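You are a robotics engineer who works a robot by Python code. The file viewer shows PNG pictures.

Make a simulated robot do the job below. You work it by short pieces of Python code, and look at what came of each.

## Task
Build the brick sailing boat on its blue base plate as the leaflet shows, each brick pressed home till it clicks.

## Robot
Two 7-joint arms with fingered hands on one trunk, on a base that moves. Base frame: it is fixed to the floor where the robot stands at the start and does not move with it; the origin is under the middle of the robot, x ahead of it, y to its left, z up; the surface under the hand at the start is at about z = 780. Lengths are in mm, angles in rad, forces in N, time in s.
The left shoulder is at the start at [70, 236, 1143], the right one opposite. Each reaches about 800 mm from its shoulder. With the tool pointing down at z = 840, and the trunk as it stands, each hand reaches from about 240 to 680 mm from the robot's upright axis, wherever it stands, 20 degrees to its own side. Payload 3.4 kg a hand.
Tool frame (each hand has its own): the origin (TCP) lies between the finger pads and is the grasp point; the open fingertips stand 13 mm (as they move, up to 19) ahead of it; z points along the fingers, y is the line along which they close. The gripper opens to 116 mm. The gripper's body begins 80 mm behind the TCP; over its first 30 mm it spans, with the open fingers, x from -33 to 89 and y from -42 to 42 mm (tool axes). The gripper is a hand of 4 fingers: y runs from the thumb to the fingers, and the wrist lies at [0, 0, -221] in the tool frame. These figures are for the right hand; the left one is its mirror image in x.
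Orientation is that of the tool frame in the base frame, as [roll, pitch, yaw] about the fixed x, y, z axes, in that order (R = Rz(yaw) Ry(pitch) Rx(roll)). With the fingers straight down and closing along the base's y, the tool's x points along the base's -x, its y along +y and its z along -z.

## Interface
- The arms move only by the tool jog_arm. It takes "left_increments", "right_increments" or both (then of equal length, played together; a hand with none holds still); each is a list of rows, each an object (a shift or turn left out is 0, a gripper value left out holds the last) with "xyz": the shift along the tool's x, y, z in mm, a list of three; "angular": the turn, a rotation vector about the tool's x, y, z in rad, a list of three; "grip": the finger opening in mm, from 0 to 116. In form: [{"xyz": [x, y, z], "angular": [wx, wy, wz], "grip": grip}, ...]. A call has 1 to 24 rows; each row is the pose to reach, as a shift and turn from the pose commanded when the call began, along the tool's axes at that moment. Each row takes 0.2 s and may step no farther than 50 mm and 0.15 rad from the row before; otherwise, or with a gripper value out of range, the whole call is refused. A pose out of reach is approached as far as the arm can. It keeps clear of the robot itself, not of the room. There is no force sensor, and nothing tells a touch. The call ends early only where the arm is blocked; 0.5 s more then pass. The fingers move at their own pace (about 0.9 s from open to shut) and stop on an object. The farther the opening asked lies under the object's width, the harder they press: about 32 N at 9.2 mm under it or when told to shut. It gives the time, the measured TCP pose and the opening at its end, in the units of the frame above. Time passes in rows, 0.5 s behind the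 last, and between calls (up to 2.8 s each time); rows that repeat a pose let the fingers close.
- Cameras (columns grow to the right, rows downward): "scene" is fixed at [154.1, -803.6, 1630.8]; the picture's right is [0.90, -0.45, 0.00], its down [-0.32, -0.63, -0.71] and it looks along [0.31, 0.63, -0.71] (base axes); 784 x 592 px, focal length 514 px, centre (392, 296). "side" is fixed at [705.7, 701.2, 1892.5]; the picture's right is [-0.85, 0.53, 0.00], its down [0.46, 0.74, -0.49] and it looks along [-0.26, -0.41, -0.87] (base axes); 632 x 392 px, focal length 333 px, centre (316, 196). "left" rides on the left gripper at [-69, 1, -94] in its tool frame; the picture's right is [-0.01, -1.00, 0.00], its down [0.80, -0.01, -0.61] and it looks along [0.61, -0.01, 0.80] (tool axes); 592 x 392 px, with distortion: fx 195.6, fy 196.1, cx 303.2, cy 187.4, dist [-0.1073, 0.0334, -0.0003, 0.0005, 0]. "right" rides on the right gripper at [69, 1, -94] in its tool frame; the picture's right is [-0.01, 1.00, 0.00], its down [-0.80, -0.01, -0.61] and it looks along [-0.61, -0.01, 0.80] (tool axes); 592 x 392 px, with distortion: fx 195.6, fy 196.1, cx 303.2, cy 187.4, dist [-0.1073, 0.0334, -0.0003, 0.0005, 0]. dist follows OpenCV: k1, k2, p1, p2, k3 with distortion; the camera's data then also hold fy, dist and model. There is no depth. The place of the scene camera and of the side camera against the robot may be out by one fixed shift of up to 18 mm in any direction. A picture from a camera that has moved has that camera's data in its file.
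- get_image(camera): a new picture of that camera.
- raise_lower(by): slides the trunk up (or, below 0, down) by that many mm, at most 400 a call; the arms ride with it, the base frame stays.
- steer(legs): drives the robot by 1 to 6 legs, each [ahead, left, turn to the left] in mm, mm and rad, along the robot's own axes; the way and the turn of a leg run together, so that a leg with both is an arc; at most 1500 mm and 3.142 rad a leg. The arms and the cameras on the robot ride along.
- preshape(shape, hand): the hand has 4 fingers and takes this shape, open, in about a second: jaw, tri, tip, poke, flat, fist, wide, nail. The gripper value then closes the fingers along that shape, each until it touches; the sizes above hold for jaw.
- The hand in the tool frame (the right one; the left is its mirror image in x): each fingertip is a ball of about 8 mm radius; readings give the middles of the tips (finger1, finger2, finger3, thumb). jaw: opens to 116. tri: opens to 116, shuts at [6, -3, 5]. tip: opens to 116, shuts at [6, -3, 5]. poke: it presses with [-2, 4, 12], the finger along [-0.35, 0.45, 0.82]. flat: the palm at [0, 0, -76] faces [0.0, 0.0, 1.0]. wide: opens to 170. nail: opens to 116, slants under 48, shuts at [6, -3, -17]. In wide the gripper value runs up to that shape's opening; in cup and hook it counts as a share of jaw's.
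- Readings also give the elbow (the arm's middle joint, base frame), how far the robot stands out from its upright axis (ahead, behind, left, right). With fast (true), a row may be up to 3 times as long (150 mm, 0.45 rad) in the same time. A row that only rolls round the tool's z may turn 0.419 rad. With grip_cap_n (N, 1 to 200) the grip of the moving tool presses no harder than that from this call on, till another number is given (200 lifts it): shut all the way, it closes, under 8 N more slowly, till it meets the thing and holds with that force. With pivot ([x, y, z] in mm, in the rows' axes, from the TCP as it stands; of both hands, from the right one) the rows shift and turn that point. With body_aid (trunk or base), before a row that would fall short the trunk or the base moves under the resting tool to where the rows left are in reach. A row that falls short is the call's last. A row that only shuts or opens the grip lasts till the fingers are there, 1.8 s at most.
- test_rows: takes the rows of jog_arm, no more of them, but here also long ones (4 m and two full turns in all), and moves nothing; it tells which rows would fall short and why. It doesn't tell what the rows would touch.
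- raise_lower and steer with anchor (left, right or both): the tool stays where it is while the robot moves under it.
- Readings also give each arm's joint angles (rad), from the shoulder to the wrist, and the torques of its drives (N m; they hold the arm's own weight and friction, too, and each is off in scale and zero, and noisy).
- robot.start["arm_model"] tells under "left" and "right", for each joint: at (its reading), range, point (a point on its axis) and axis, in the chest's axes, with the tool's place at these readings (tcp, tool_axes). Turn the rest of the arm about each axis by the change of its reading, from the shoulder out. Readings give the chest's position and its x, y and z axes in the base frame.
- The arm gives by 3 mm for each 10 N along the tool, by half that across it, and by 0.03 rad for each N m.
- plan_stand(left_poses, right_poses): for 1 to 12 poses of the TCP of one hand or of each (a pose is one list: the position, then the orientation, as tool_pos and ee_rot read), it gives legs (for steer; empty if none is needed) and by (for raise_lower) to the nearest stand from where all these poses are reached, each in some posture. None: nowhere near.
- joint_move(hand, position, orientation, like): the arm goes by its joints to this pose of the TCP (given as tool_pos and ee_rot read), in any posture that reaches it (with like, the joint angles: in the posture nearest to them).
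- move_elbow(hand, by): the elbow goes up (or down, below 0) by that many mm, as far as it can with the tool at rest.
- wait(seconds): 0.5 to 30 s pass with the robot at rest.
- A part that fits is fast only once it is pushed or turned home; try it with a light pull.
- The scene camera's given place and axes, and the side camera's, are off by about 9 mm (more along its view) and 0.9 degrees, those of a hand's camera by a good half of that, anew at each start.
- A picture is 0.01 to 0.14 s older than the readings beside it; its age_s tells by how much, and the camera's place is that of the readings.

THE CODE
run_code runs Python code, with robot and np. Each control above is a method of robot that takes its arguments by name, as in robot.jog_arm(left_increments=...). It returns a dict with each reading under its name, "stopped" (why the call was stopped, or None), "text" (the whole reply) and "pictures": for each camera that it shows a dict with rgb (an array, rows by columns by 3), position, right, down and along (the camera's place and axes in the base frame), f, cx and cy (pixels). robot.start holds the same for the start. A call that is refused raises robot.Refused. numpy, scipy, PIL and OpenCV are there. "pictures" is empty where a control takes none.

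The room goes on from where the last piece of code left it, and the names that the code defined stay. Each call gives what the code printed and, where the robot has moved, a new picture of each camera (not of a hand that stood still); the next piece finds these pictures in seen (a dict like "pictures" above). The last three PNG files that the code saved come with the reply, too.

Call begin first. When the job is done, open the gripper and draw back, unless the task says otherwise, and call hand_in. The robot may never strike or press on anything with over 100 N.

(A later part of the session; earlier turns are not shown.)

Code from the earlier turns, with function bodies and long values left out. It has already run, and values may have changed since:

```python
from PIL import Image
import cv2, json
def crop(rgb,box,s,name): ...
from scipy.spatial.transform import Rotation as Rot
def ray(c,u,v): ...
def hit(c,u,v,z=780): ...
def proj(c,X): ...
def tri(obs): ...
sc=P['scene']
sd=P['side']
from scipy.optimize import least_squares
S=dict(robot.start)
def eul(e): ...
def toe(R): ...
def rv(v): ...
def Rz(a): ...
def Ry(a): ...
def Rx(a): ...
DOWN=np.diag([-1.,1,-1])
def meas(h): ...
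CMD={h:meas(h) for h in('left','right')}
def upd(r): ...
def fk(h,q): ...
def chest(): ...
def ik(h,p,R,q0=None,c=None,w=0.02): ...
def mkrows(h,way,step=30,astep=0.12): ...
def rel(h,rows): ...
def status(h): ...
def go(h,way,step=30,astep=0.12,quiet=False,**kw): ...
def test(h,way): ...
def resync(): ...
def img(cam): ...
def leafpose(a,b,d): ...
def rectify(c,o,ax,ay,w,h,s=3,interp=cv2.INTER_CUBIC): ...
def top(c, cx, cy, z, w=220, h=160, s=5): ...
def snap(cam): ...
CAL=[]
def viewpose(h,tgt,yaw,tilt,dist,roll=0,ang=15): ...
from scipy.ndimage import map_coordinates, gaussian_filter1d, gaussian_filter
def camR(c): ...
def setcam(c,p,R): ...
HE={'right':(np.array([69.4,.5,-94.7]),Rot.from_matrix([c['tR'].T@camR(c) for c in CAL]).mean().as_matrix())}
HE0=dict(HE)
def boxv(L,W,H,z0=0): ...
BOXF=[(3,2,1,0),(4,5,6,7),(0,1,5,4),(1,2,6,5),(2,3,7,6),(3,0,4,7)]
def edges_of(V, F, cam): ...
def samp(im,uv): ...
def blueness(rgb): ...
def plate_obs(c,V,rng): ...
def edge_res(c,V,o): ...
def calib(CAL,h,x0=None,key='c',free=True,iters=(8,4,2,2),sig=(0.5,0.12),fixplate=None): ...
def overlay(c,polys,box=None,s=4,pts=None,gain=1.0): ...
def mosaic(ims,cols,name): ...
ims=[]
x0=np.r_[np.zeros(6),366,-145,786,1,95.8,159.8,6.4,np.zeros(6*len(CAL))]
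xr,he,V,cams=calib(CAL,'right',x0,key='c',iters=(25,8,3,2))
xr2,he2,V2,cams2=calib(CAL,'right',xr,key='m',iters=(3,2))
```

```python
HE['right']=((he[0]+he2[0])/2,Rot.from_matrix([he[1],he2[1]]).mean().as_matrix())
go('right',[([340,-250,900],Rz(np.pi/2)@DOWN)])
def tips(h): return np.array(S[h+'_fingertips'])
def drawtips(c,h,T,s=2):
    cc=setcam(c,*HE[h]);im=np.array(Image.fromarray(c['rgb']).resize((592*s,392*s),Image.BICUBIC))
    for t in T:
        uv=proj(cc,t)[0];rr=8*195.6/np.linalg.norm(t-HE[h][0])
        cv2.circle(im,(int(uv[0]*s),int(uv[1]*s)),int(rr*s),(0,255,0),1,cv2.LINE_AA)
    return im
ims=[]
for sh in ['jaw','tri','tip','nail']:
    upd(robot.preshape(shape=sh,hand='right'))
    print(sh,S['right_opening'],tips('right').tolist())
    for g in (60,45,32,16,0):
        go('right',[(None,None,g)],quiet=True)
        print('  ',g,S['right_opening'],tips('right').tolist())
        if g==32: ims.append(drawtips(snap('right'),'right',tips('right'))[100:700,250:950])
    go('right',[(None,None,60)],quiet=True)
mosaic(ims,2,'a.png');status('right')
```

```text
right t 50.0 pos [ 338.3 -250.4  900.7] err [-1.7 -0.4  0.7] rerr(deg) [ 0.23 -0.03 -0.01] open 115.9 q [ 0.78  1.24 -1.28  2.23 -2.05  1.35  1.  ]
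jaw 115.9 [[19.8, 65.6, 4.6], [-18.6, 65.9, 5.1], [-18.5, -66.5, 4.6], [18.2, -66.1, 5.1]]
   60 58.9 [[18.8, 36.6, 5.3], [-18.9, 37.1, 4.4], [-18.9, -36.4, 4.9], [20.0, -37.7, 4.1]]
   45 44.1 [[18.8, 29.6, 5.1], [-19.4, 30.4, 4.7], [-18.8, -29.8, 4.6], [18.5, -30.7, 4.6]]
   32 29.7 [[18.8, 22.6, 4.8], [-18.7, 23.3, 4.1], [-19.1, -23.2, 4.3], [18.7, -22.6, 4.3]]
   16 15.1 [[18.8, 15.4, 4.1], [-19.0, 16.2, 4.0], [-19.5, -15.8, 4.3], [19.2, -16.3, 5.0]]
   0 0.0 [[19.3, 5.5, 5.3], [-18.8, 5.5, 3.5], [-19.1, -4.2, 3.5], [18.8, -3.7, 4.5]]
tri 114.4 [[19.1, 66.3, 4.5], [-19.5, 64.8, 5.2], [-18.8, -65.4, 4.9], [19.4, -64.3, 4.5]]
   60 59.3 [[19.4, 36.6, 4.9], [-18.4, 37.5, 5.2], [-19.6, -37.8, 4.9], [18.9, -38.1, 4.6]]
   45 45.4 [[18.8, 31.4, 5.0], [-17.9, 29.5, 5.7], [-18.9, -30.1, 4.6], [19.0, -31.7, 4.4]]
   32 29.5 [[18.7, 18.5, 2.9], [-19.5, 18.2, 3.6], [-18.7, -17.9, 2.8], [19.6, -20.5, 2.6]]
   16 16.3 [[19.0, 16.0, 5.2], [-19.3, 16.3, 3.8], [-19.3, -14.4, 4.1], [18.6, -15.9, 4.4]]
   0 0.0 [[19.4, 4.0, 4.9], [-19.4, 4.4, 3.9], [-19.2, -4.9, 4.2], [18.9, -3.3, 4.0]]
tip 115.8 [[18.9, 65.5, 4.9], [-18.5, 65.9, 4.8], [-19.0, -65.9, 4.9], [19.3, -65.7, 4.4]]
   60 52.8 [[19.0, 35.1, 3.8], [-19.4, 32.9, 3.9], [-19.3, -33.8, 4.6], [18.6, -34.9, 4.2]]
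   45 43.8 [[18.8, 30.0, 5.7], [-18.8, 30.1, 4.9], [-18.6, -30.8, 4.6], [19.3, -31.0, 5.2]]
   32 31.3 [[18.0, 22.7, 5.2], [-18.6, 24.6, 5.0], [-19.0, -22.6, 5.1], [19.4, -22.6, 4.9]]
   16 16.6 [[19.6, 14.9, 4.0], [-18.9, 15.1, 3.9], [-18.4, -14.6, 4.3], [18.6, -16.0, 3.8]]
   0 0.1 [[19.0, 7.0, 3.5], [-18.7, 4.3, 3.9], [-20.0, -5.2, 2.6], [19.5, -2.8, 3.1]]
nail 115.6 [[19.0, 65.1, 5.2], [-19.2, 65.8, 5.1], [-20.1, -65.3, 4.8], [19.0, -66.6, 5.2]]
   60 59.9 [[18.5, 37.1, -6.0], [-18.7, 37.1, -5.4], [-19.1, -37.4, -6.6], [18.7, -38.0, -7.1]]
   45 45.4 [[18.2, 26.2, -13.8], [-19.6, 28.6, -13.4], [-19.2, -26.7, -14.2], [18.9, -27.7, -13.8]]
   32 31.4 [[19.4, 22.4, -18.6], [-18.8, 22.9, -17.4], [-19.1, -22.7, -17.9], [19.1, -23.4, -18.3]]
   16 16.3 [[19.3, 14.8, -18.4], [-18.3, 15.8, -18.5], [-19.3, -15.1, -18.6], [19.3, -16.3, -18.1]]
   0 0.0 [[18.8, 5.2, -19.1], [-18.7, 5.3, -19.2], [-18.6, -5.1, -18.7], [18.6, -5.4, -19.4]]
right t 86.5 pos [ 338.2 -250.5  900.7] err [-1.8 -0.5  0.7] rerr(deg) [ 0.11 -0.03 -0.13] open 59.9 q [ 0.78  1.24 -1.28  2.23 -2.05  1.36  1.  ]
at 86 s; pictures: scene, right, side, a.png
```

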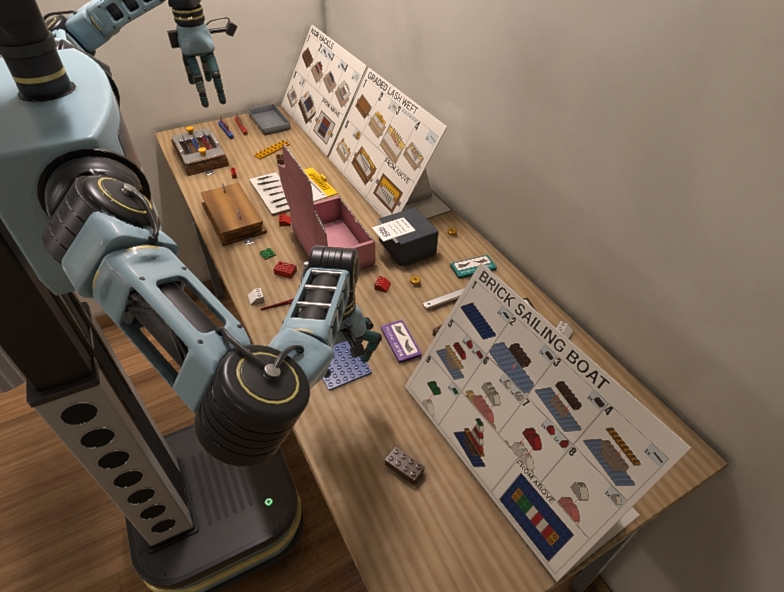

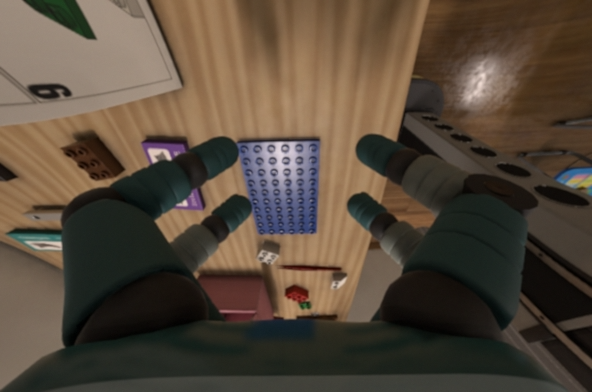

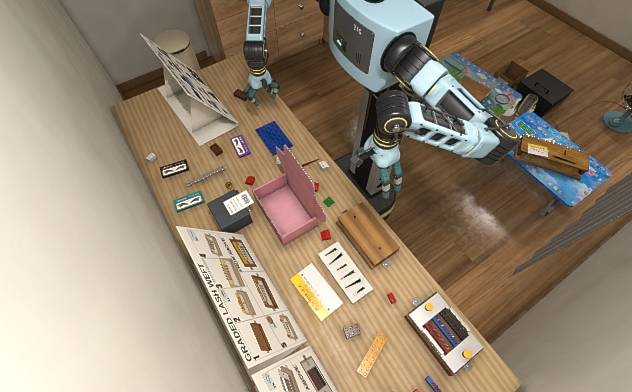

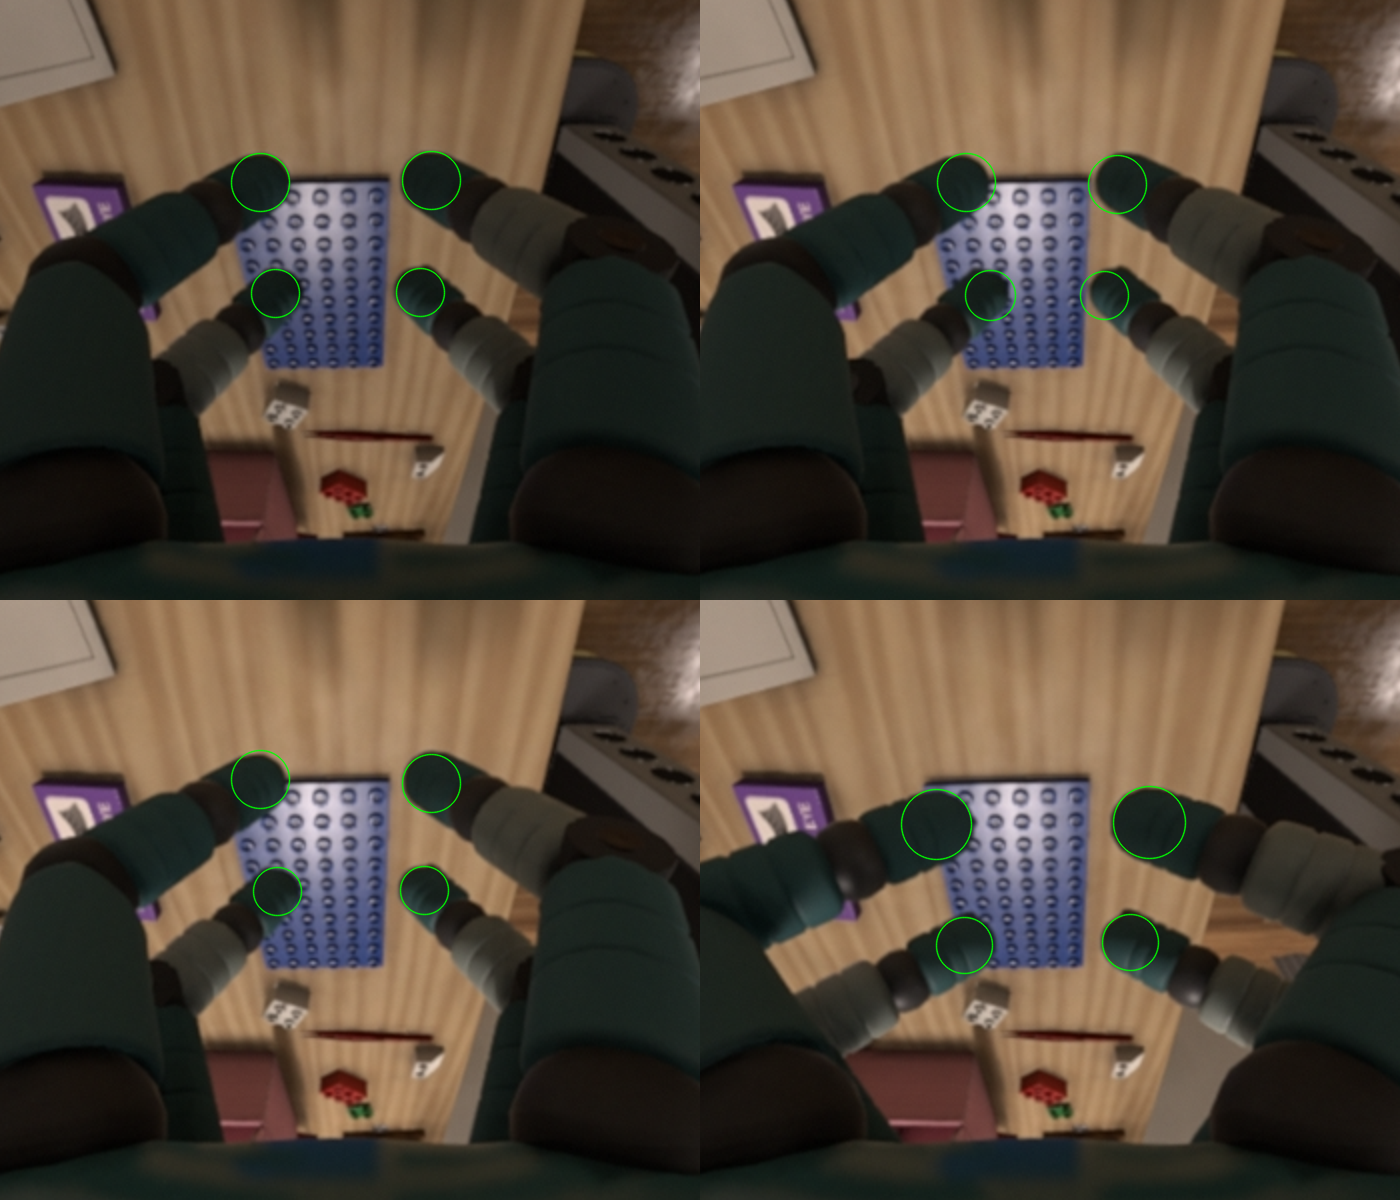

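```python
upd(robot.preshape(shape='jaw',hand='right'))
crop(seen['scene']['rgb'],(230,130,400,320),6,'a.png')
crop(seen['side']['rgb'],(230,120,380,270),7,'b.png')
for by in (0,-100,-140):
  for dz in(130,):
    c=(np.array([2.5,by,1143.4+dz]),np.eye(3))
    for h,yaw in (('left',90),('left',180),('left',0),('right',90),('right',270)):
      for z in (800,920):
        q0=[0.8,1,1.3,2,2.1,-1.4,0] if h=='left' else [0.8,1,-1.3,2,-2.1,1.4,0]
        q,e,m=ik(h,[363,-140,z],Rz(np.radians(yaw))@DOWN,q0,c=c)
        print(by,h,yaw,z,q,round(e,3),round(m,2))
```

```text
0 left 90 800 [ 0.87 -0.26 -1.59  0.96  0.91 -1.34 -1.83] 0.001 0.14
0 left 90 920 [ 1.25 -0.18 -1.68  1.31  1.28 -1.44 -1.62] 0.001 0.22
0 left 180 800 [ 0.85 -0.26 -1.56  0.96  0.88 -1.35 -0.27] 0.001 0.14
0 left 180 920 [ 1.24 -0.18 -1.67  1.31  1.27 -1.45 -0.05] 0.001 0.22
0 left 0 800 [ 0.66 -0.29 -1.28  0.96  0.55 -1.46  2.74] 0.001 0.11
0 left 0 920 [ 0.97 -0.19 -1.4   1.31  0.93 -1.66  2.98] 0.001 0.02
0 right 90 800 [ 0.98  0.72 -1.71  1.83 -2.17  1.21  1.25] 0.0 0.69
0 right 90 920 [ 1.3   0.83 -1.74  2.11 -1.92  1.36  1.33] 0.0 0.4
0 right 270 800 [ 1.02  0.71 -1.77  1.83 -2.15  1.18 -1.87] 0.0 0.69
0 right 270 920 [ 1.33  0.83 -1.76  2.11 -1.91  1.35 -1.8 ] 0.0 0.4
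-100 left 90 800 [ 0.93  0.13 -1.66  1.43  0.95 -1.34 -1.75] 0.0 0.54
-100 left 90 920 [ 1.33  0.18 -1.75  1.71  1.31 -1.38 -1.57] 0.0 0.59
-100 left 180 800 [ 0.9   0.14 -1.62  1.43  0.92 -1.36 -0.19] 0.0 0.54
-100 left 180 920 [ 1.33  0.19 -1.74  1.71  1.3  -1.39 -0.  ] 0.0 0.59
-100 left 0 800 [ 0.38 -0.01 -0.99  1.43  0.31 -1.65  2.55] 0.001 0.36
-100 left 0 920 [ 0.89  0.17 -1.32  1.71  0.91 -1.74  2.97] 0.001 0.04
-100 right 90 800 [ 1.06  0.38 -1.81  1.65 -2.11  1.22  1.42] 0.0 0.75
-100 right 90 920 [ 1.4   0.45 -1.82  1.93 -1.84  1.33  1.53] 0.0 0.59
-100 right 270 800 [ 1.09  0.37 -1.84  1.65 -2.09  1.2  -1.7 ] 0.0 0.73
-100 right 270 920 [ 1.41  0.44 -1.84  1.93 -1.83  1.31 -1.61] 0.0 0.59
-140 left 90 800 [ 0.94  0.27 -1.66  1.55  0.95 -1.32 -1.75] 0.0 0.68
-140 left 90 920 [ 1.34  0.33 -1.76  1.83  1.29 -1.38 -1.59] 0.0 0.63
-140 left 180 800 [ 0.9   0.28 -1.62  1.55  0.92 -1.35 -0.2 ] 0.0 0.66
-140 left 180 920 [ 1.33  0.33 -1.75  1.83  1.28 -1.38 -0.02] 0.0 0.62
-140 left 0 800 [ 0.29  0.08 -0.9   1.55  0.28 -1.68  2.47] 0.0 0.33
-140 left 0 920 [ 0.89  0.31 -1.32  1.83  0.95 -1.73  2.95] 0.001 0.05
-140 right 90 800 [ 1.07  0.24 -1.82  1.55 -2.08  1.23  1.45] 0.0 0.64
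-140 right 90 920 [ 1.41  0.3  -1.83  1.82 -1.8   1.32  1.57] 0.0 0.69
-140 right 270 800 [ 1.09  0.24 -1.84  1.55 -2.06  1.21 -1.68] 0.0 0.64
-140 right 270 920 [ 1.42  0.3  -1.84  1.82 -1.79  1.31 -1.57] 0.0 0.69
at 87 s; pictures: scene, right, side, a.png, b.png
```

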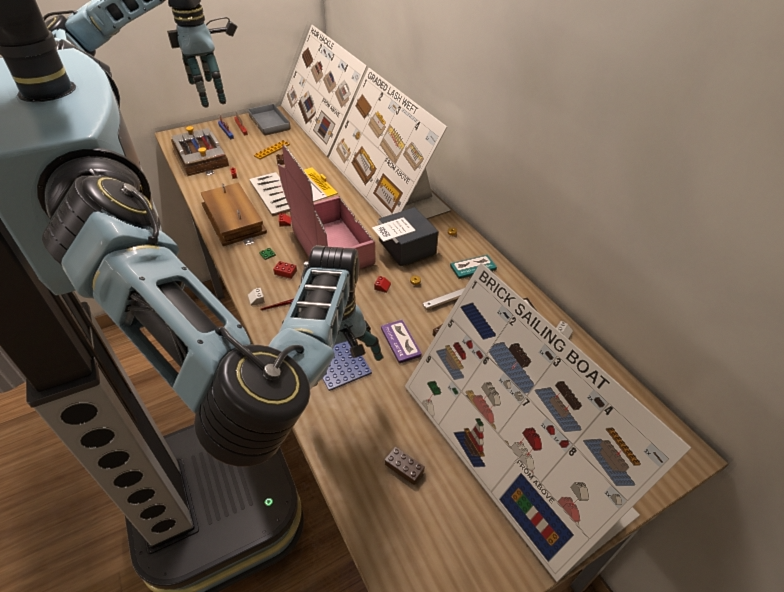

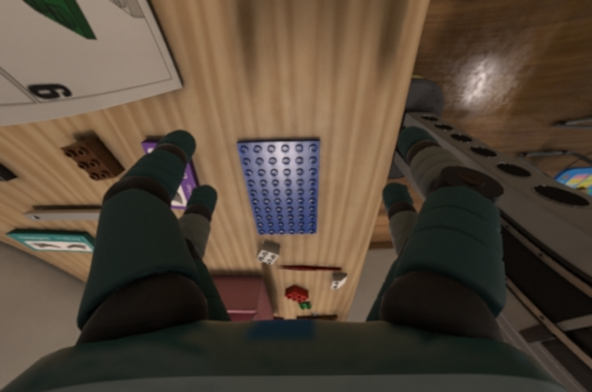

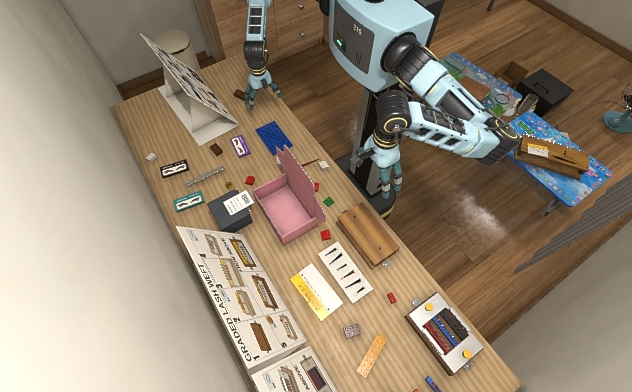

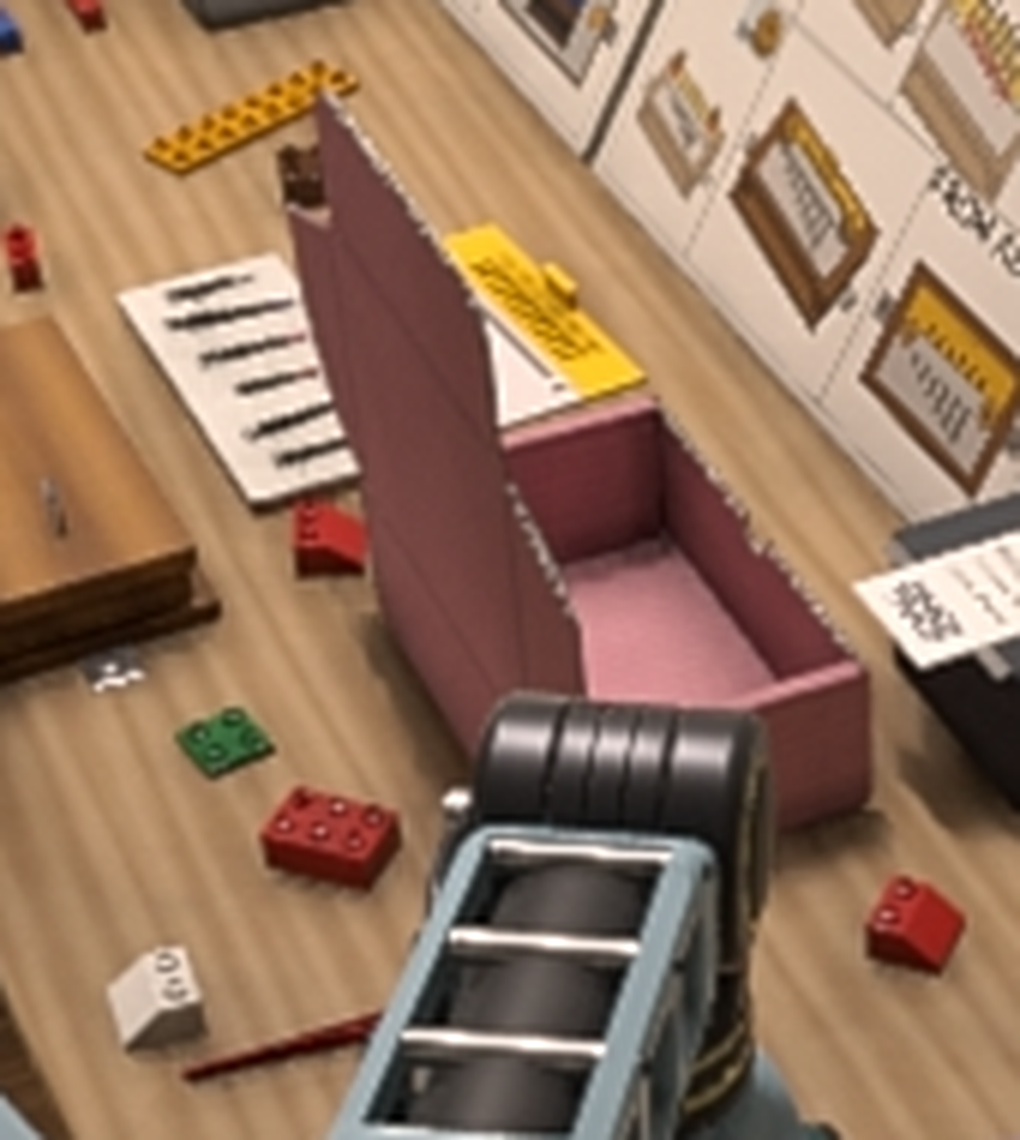

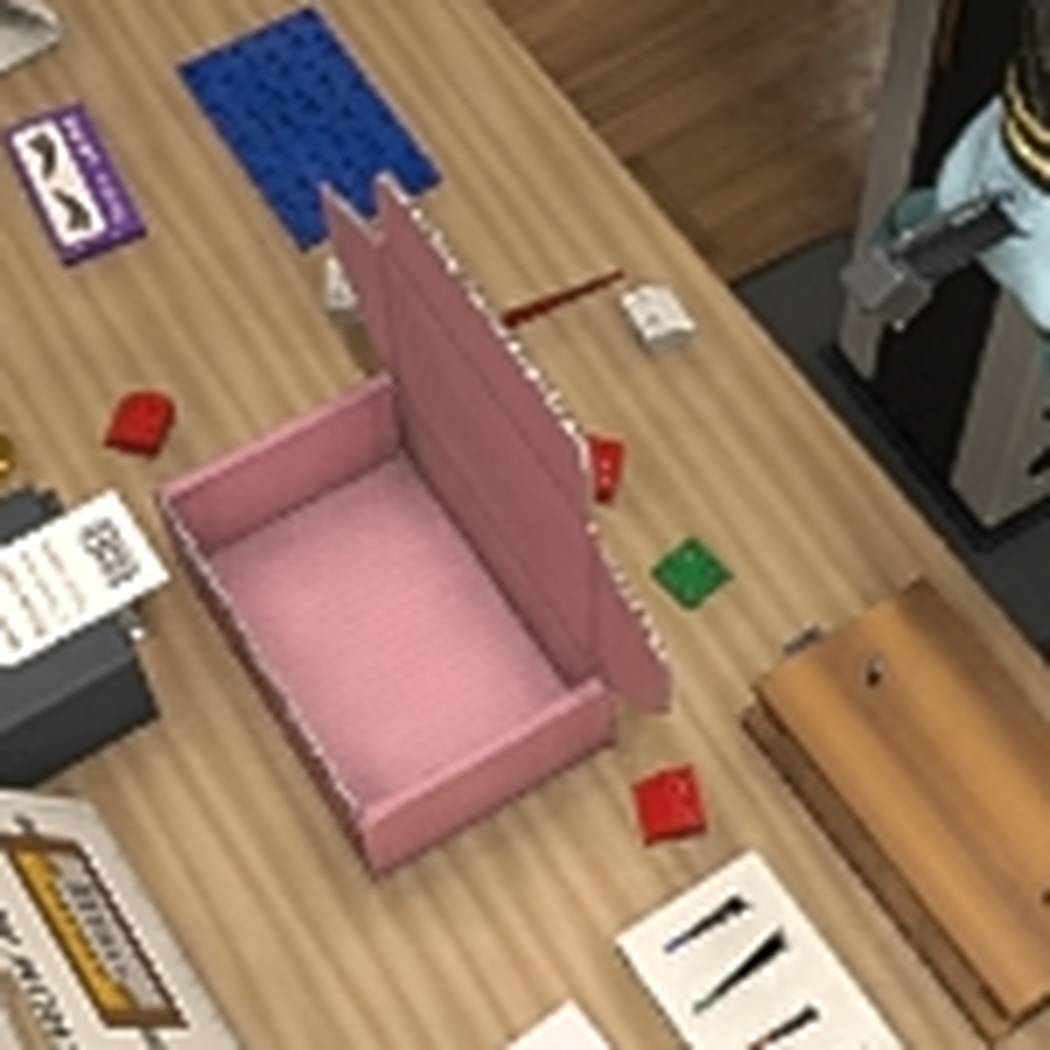

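```python
print('lid',tri([(sc,230+322/6,130+90/6),(sd,230+585/7,120+450/7)]),tri([(sc,230+485/6,130+320/6),(sd,230+380/7,120+178/7)]),tri([(sc,230+288/6,130+210/6),(sd,230+660/7,120+650/7)]))
def follow(before):
    # carry the commanded poses along with a base or trunk move
    resync()
def drive(legs):
    r=upd(robot.steer(legs=legs));resync();print('base',S['robot x, y, heading'],'chest',S['chest position']);return r
drive([[0,-120,0]])
go('right',[([330,-450,950],Rz(np.pi/2)@DOWN)])
Y90=Rz(np.pi/2)@DOWN
test('left',[([300,100,1100],Rz(np.pi/4)@DOWN),([340,-100,980],Y90),([363,-140,880],Y90)])
```

```text
lid [ 424.04  263.53 1040.7 ] [ 426.26   89.67 1039.27] [420.68 327.23 955.73]
base [1.2, -119.1, 0.0] chest [1.9, -121.8, 1273.9]
right t 90.6 pos [ 330.  -447.6  957.2] err [0.  2.4 7.2] rerr(deg) [ 0.23 -0.03 -0.13] open 115.7 q [ 0.82  1.56 -1.18  2.29 -1.82  1.31  0.76]
left hand would fall short: row 1, 2, 3 (row 1: joint 4, 7 at its end (1 is at the shoulder); short by 67.0 mm and 0.297 rad; another posture of the arm reaches the last pose; with body_aid the robot looks for a place from which the rows are in reach)
left fingertips at the last pose, as now bent (base frame): [[296.0, -120.0, 874.0], [295.0, -158.0, 874.0], [427.0, -158.0, 874.0], [428.0, -120.0, 874.0]]
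at 91 s; pictures: scene, right, left, side
```

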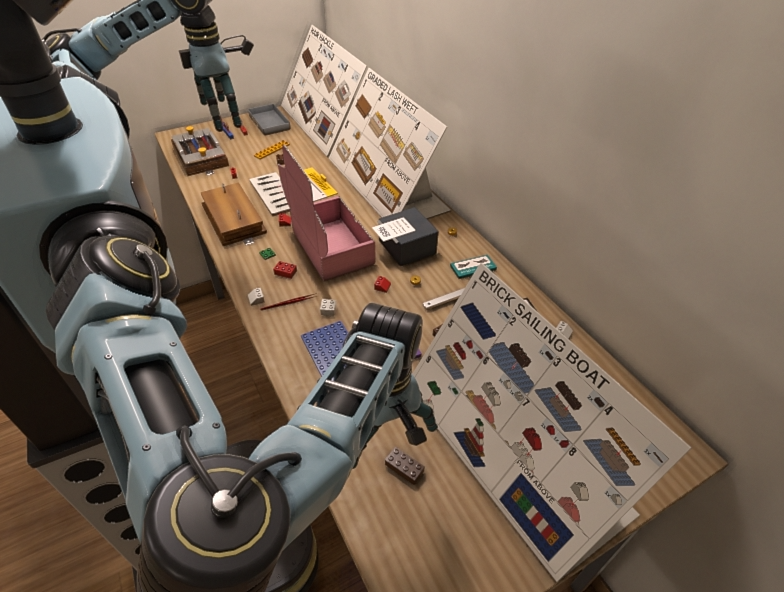

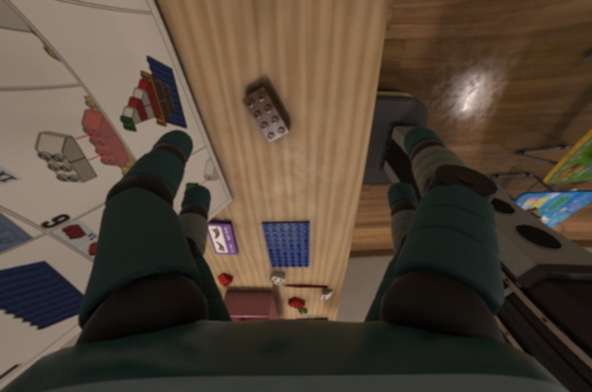

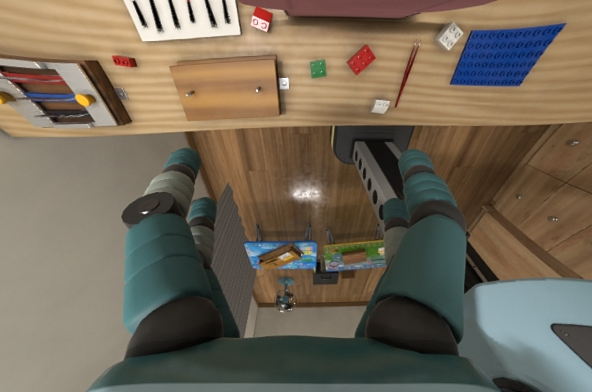

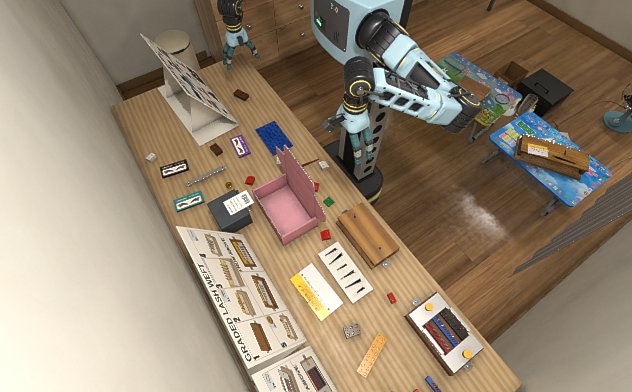

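```python
print(S['chest position'])
def status(h):
    p,R=meas(h);pc,Rc=CMD[h]
    print(h,'t',S['time'],'pos',p,'err',p-pc,'rerr',np.degrees(Rot.from_matrix(R@Rc.T).as_rotvec()),'open',S[h+'_opening'],'q',np.array(S[h+'_joint angles']),'chest z',S['chest position'][2])
def jmove(h,p,R,like=None):
    kw={} if like is None else {'like':[float(x) for x in like]}
    r=upd(robot.joint_move(hand=h,position=[float(x) for x in p],orientation=[float(x) for x in toe(R)],**kw));CMD[h]=(np.array(p,float),R);status(h);return r
q,e,m=ik('left',[290,330,1110],Y90,[1.3,1.3,-1.5,2.2,1.3,-1.4,-1.8]);print(q,e,m)
try: jmove('left',[290,330,1110],Y90,q)
except robot.Refused as ex_: print(ex_)
```

```text
[2.2, -120.8, 1275.0]
[ 1.08  2.04 -1.02  2.2   1.81 -1.53 -2.92] 0.0006407445782838314 0.08023052996059654
left t 95.8 pos [ 290.8  329.9 1111.1] err [ 0.8 -0.1  1.1] rerr [-0.06  0.15 -0.13] open 115.9 q [ 1.08  2.04 -1.02  2.21  1.81 -1.53 -2.92] chest z 1277.6
at 96 s; pictures: scene, left, side
```

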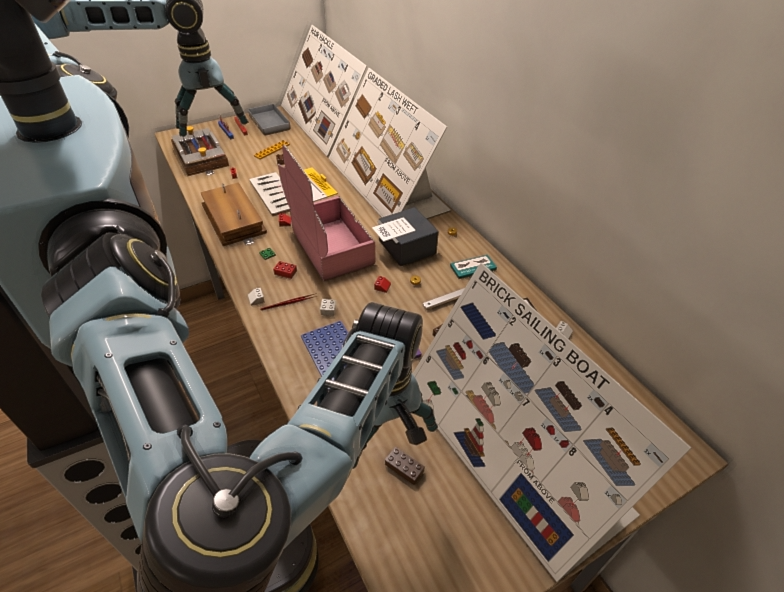

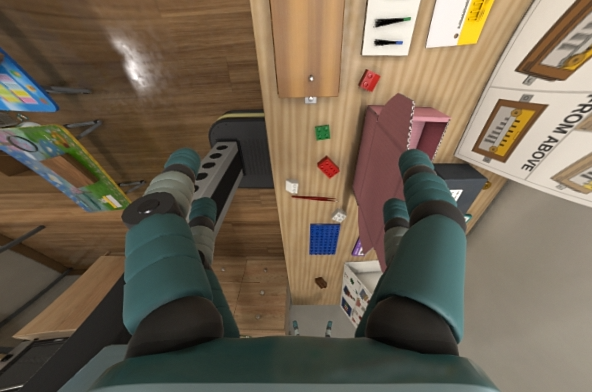

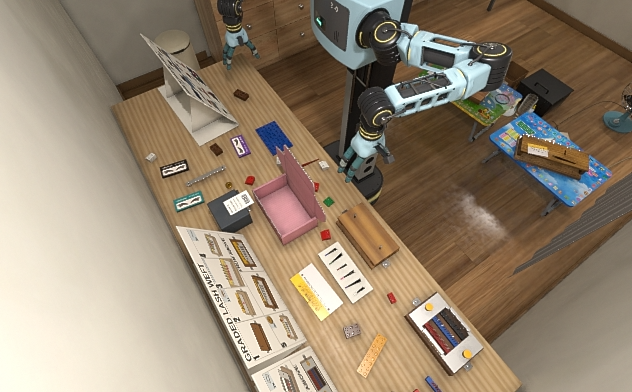

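```python
way=[([310,100,1080],Y90),([330,-100,1000],Y90),([363,-140,900],Y90)]
r=test('left',way)
if 'every row' in r['text']:
    go('left',way)
    CALL=[]
    pc=np.array([363,-140,786.])
    for a in [(90,0,190,0),(90,0,200,15),(90,-15,180,-15),(135,0,180,0),(180,0,170,0),(180,-15,200,0),(135,10,200,10),(225,0,190,0),(270,0,200,0),(180,0,150,0),(90,-10,175,0),(90,0,160,0)]:
        p,R=viewpose('left',pc,*a,ang=18)
        go('left',[(p,R)],astep=0.14,quiet=True)
        c=snap('left');CALL.append(c)
        print(a,p,'err',c['tp']-p,np.degrees(Rot.from_matrix(c['tR']@R.T).as_rotvec()),c['q'],c['chest'][0])
    Image.fromarray(np.vstack([np.hstack([CALL[i*3+j]['rgb'] for j in range(3)]) for i in range(4)])).save('a.png')
```

```text
every row is in reach
left fingertips at the last pose, as now bent (base frame): [[297.0, -121.0, 895.0], [297.0, -159.0, 895.0], [429.0, -159.0, 895.0], [429.0, -121.0, 895.0]]
left t 100.4 pos [ 363.1 -141.8  899.6] err [ 0.1 -1.8 -0.4] rerr [ 0.17 -0.03  0.05] open 115.9 q [ 1.04  0.26 -1.53  1.74  1.04 -1.56 -1.68] chest z 1278.3
(90, 0, 190, 0) [ 364.   -150.29  872.7 ] err [-0.5   0.19 -0.4 ] [ 0.06 -0.03  0.05] [ 1.    0.22 -1.56  1.65  1.   -1.5  -1.69] [   2.9 -121.5 1278.3]
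(90, 0, 200, 15) [ 339.06 -147.2   879.19] err [ 0.54 -0.    0.91] [ 0.11 -0.05 -0.01] [ 1.02  0.25 -1.71  1.9   0.71 -1.54 -1.42] [   2.5 -120.8 1276.6]
(90, -15, 180, -15) [ 383.94 -172.15  854.31] err [-0.04 -2.65 -1.71] [0.3  0.21 0.05] [ 1.03 -0.23 -1.55  0.85  1.2  -1.69 -1.98] [   2.4 -121.2 1276.7]
(135, 0, 180, 0) [ 373.17 -148.75  863.19] err [ 0.93 -0.15  0.11] [-0.35  0.1   0.14] [ 0.93  0.21 -1.48  1.6   0.94 -1.52 -0.98] [   2.4 -120.8 1276.9]
(180, 0, 170, 0) [ 379.47 -139.    853.68] err [ 0.43 -2.1  -0.38] [ 0.09  0.23 -0.06] [ 0.8   0.21 -1.36  1.57  0.83 -1.58 -0.3 ] [   2.4 -120.8 1276.9]
(180, -15, 200, 0) [ 394.85 -139.    877.07] err [-0.35 -0.9   0.43] [ 0.2   0.24 -0.11] [ 0.87  0.11 -1.24  1.3   1.08 -1.71 -0.48] [   2.4 -120.8 1276.9]
(135, 10, 200, 10) [ 345.24 -144.47  880.73] err [-0.64  0.27  0.57] [-0.3   0.1   0.15] [ 0.93  0.27 -1.61  1.89  0.67 -1.58 -0.7 ] [   2.3 -121.9 1278.2]
(225, 0, 190, 0) [ 369.57 -132.02  872.7 ] err [ 1.03  1.92 -1.8 ] [-0.02  0.15  0.21] [ 0.63  0.2  -1.16  1.68  0.66 -1.74  0.41] [   2.4 -122.1 1278.2]
(270, 0, 200, 0) [ 362.   -132.8   882.21] err [ 0.7   0.   -1.21] [ 0.    0.38 -0.1 ] [ 0.5   0.13 -1.02  1.72  0.52 -1.85  1.1 ] [   2.3 -122.2 1277.9]
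(180, 0, 150, 0) [ 385.65 -139.    834.66] err [ 1.05 -0.3   1.54] [0.26 0.06 0.11] [ 0.77  0.19 -1.35  1.51  0.79 -1.55 -0.33] [   3.4 -122.2 1276.3]
(90, -10, 175, 0) [ 364.   -167.27  854.74] err [ 1.4   0.57 -0.94] [ 0.2  -0.03 -0.02] [ 1.    0.   -1.61  1.4   0.99 -1.61 -1.7 ] [   3.3 -122.5 1276.3]
(90, 0, 160, 0) [ 364.   -159.56  844.17] err [-0.5  -1.44  0.13] [ 0.23  0.03 -0.07] [ 0.96  0.16 -1.58  1.54  0.97 -1.46 -1.72] [   3.3 -122.6 1276.3]
at 123 s; pictures: scene, left, side, a.png
```

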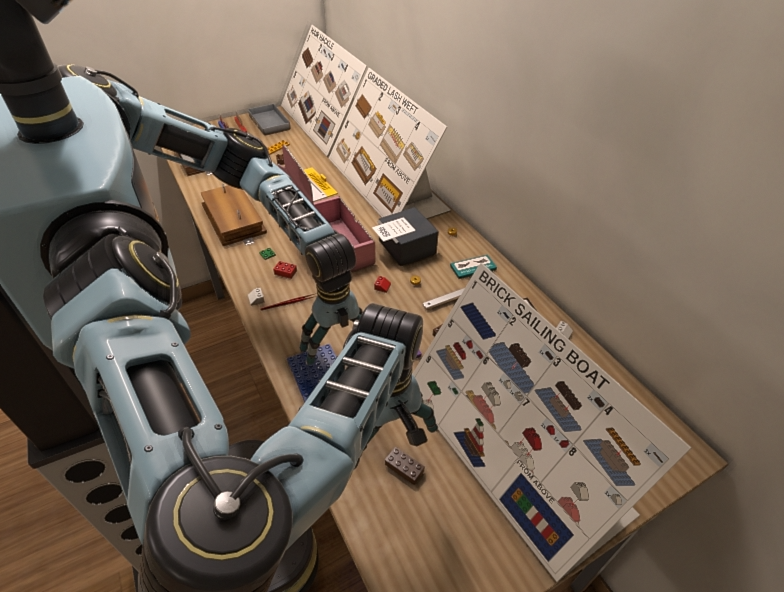

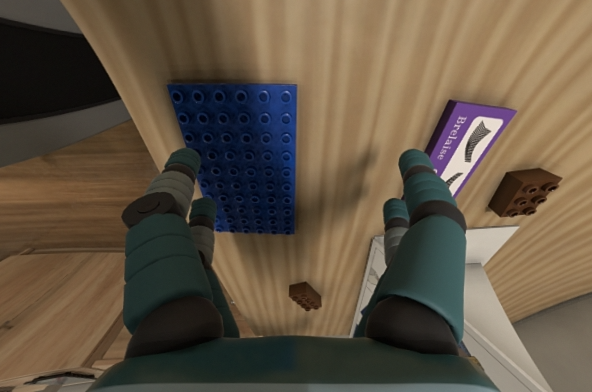

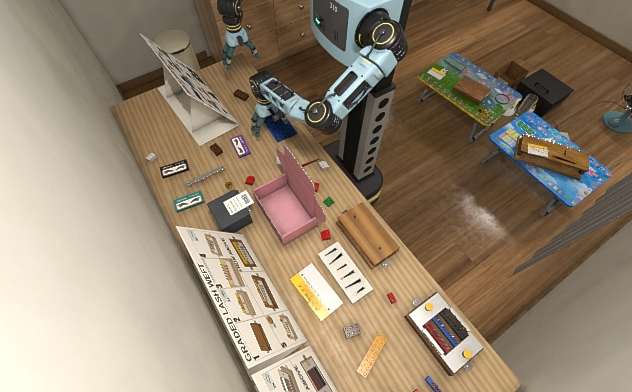

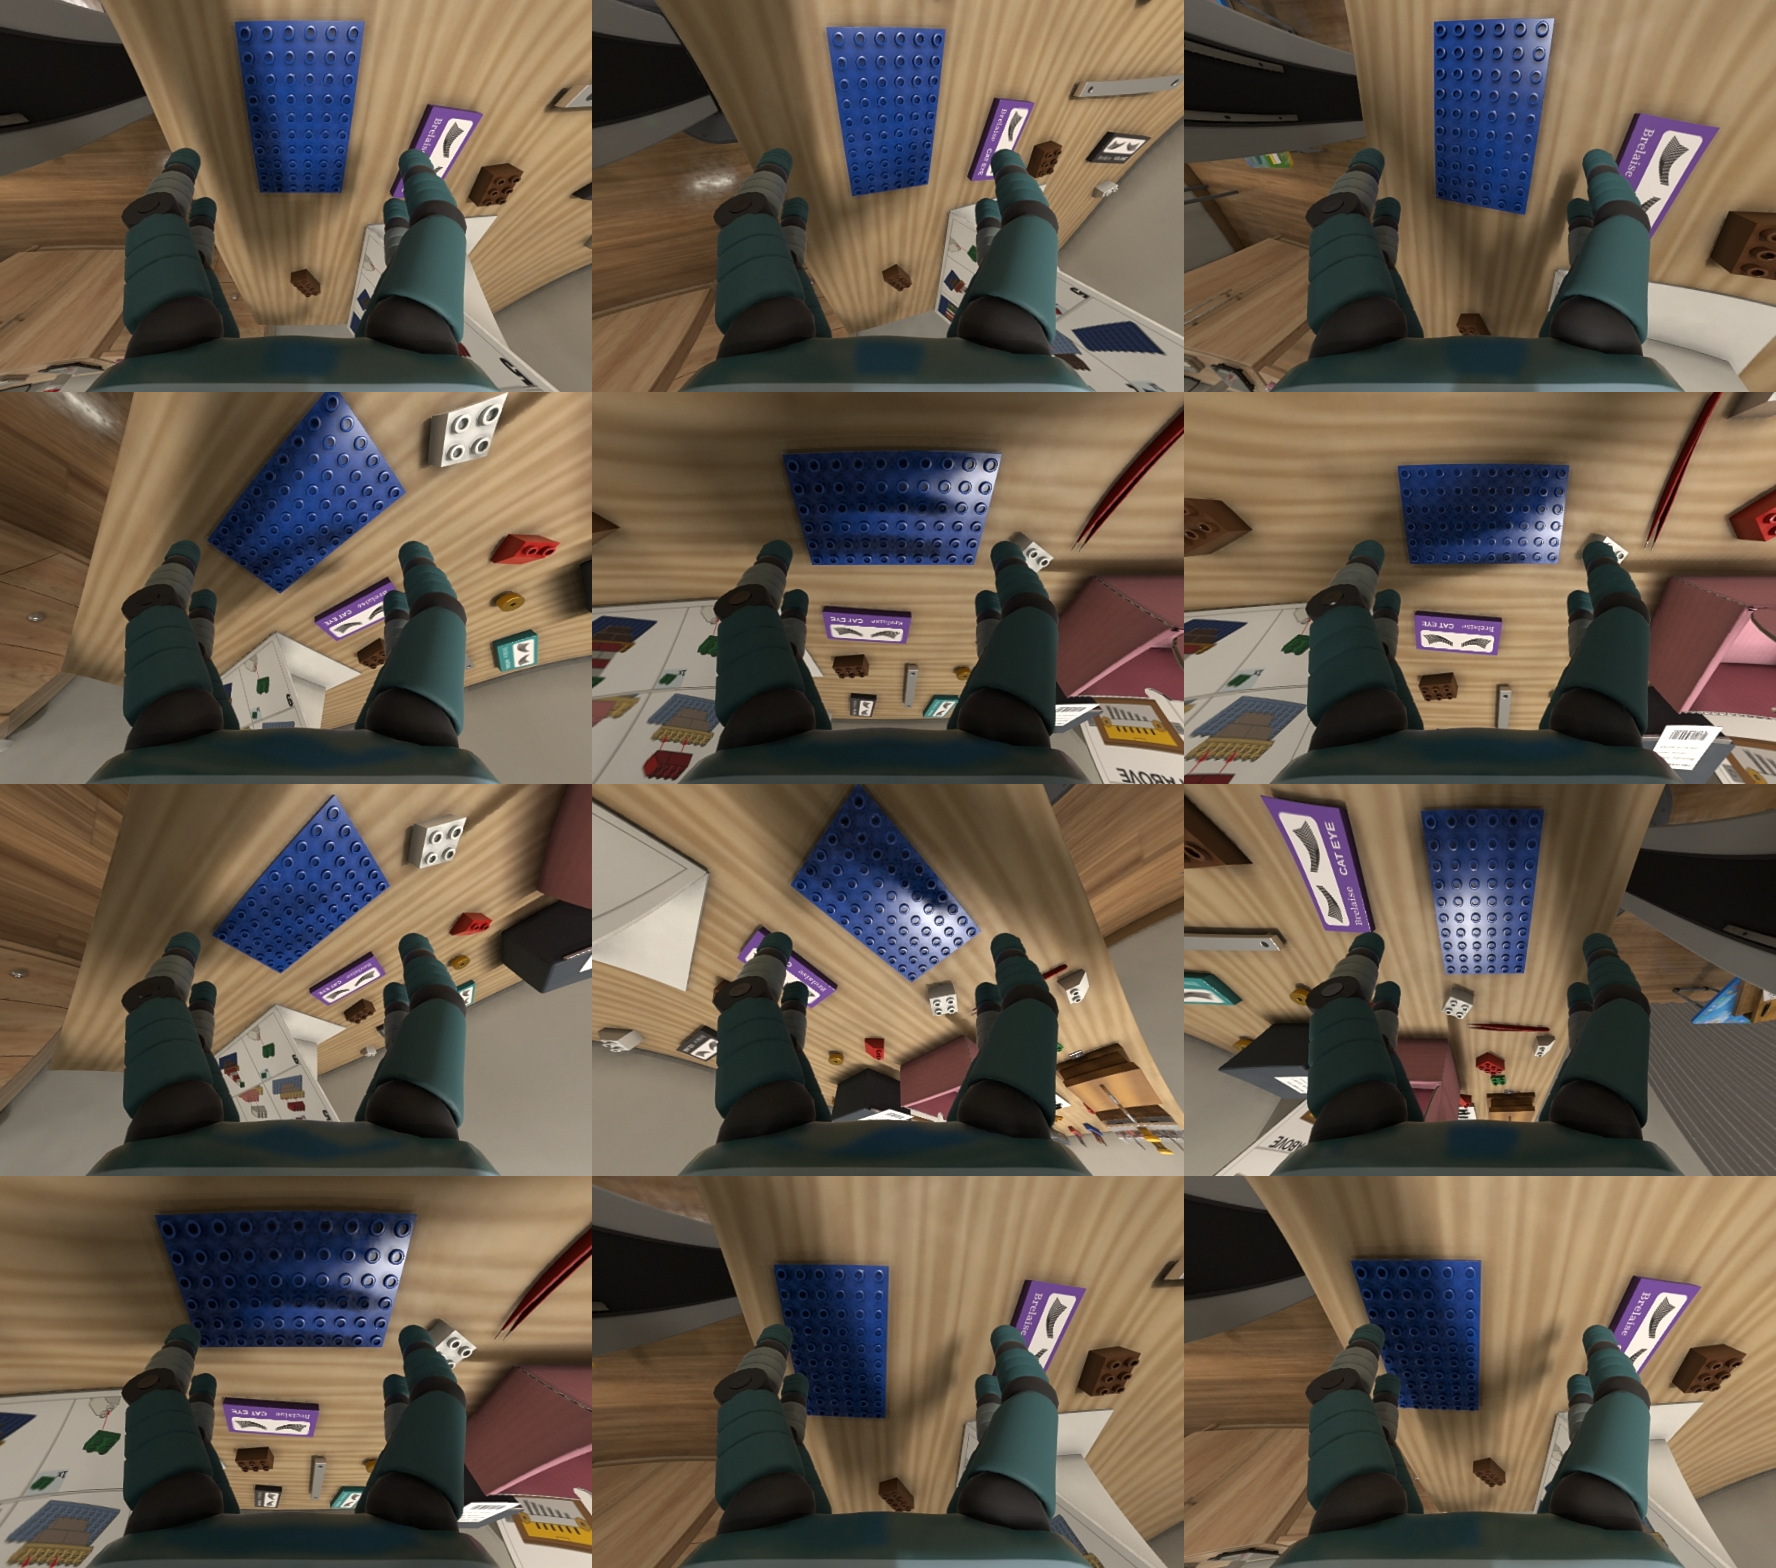

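```python
HE0['left']=(np.mean([c['tR'].T@(c['position']-c['tp']) for c in CALL],0),Rot.from_matrix([c['tR'].T@camR(c) for c in CALL]).mean().as_matrix());print(HE0['left'])
x0=np.r_[np.zeros(6),363,-140.7,786,1,95.8,159.8,6.4,np.zeros(60)]
xl,hel,Vl,camsl=calib(CALL[:10],'left',x0,key='c',iters=(20,8,3,2))
xl2,hel2,Vl2,camsl2=calib(CALL[:10],'left',xl,key='m',iters=(3,2))
HE['left']=((hel[0]+hel2[0])/2,Rot.from_matrix([hel[1],hel2[1]]).mean().as_matrix())
def wc(c):
    h=c['hand'];return setcam(c,c['tp']+c['tR']@HE[h][0],c['tR']@HE[h][1])
go('left',[([340,-110,930],Y90)])
c=snap('left')
mosaic([top(wc(k),350,-110,786,300,220,2.5) for k in (CALL[9],CALL[10],CALL[11],c)],2,'a.png')
```

```text
(array([-68.94,   0.97, -94.57]), array([[-0.01,  0.79,  0.61],
       [-1.  , -0.01, -0.01],
       [-0.  , -0.61,  0.79]]))
rms px [0.09, 0.07, 0.11, 0.1, 0.13, 0.09, 0.12, 0.08, 0.13, 0.17]
he [-2.06 -3.69  5.1 ] [ 0.33 -0.39  0.22] plate [ 362.46 -141.36  785.47] 0.06752109411583768 [ 94.42 157.75   1.03]
sd [0.44 0.51 1.29 0.28 0.85 1.15 0.21 0.22 0.98 0.7  0.46 0.76 0.74]
[[-0.83  0.45  0.14 -0.01  0.06  0.02]
 [ 0.19  0.63  0.07  0.02 -0.03  0.01]
 [-0.4  -0.62 -0.85  0.    0.06  0.16]
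 [-0.59 -0.65  0.16 -0.1  -0.01  0.05]
 [-0.47 -2.    0.3  -0.13  0.05 -0.19]
 [-1.35 -0.87  0.06 -0.04  0.13 -0.08]
 [-1.68  0.2   0.12 -0.17  0.16  0.35]
 [-0.26 -1.14 -0.58 -0.09  0.05 -0.08]
 [-0.53 -1.66 -1.13 -0.19  0.13 -0.28]
 [ 5.93  5.66  1.7   0.42 -0.42  0.06]]
rms px [0.08, 0.08, 0.1, 0.1, 0.12, 0.08, 0.1, 0.12, 0.1, 0.2]
he [-2.91 -4.33  5.93] [ 0.2  -0.81  0.9 ] plate [ 362.33 -141.46  784.67] -0.6945378782751583 [ 94.39 157.74   1.74]
sd [0.44 0.51 1.29 0.28 0.85 1.15 0.21 0.22 0.97 0.7  0.46 0.77 0.73]
[[-0.58 -0.37  0.35 -0.04  0.06 -0.  ]
 [-0.51  0.   -0.87 -0.1   0.1   0.05]
 [-0.25  0.71  0.22  0.09 -0.03  0.08]
 [-1.11 -0.64 -0.16  0.03  0.01 -0.07]
 [-0.22 -0.5   0.58 -0.06  0.03 -0.07]
 [-0.28 -0.51 -0.68 -0.01  0.01  0.03]
 [-1.06 -0.1  -0.43 -0.11  0.11  0.23]
 [-0.73 -2.54  0.94 -0.21  0.04 -0.21]
 [-0.66 -1.33 -0.15 -0.18  0.1  -0.16]
 [ 5.39  5.28  0.19  0.35 -0.41  0.07]]
left t 124.1 pos [ 339.4 -109.9  927.6] err [-0.6  0.1 -2.4] rerr [ 0.11 -0.03 -0.13] open 115.9 q [ 1.06  0.39 -1.5   1.95  1.08 -1.62 -1.61] chest z 1276.7
at 124 s; pictures: scene, left, side, a.png
```

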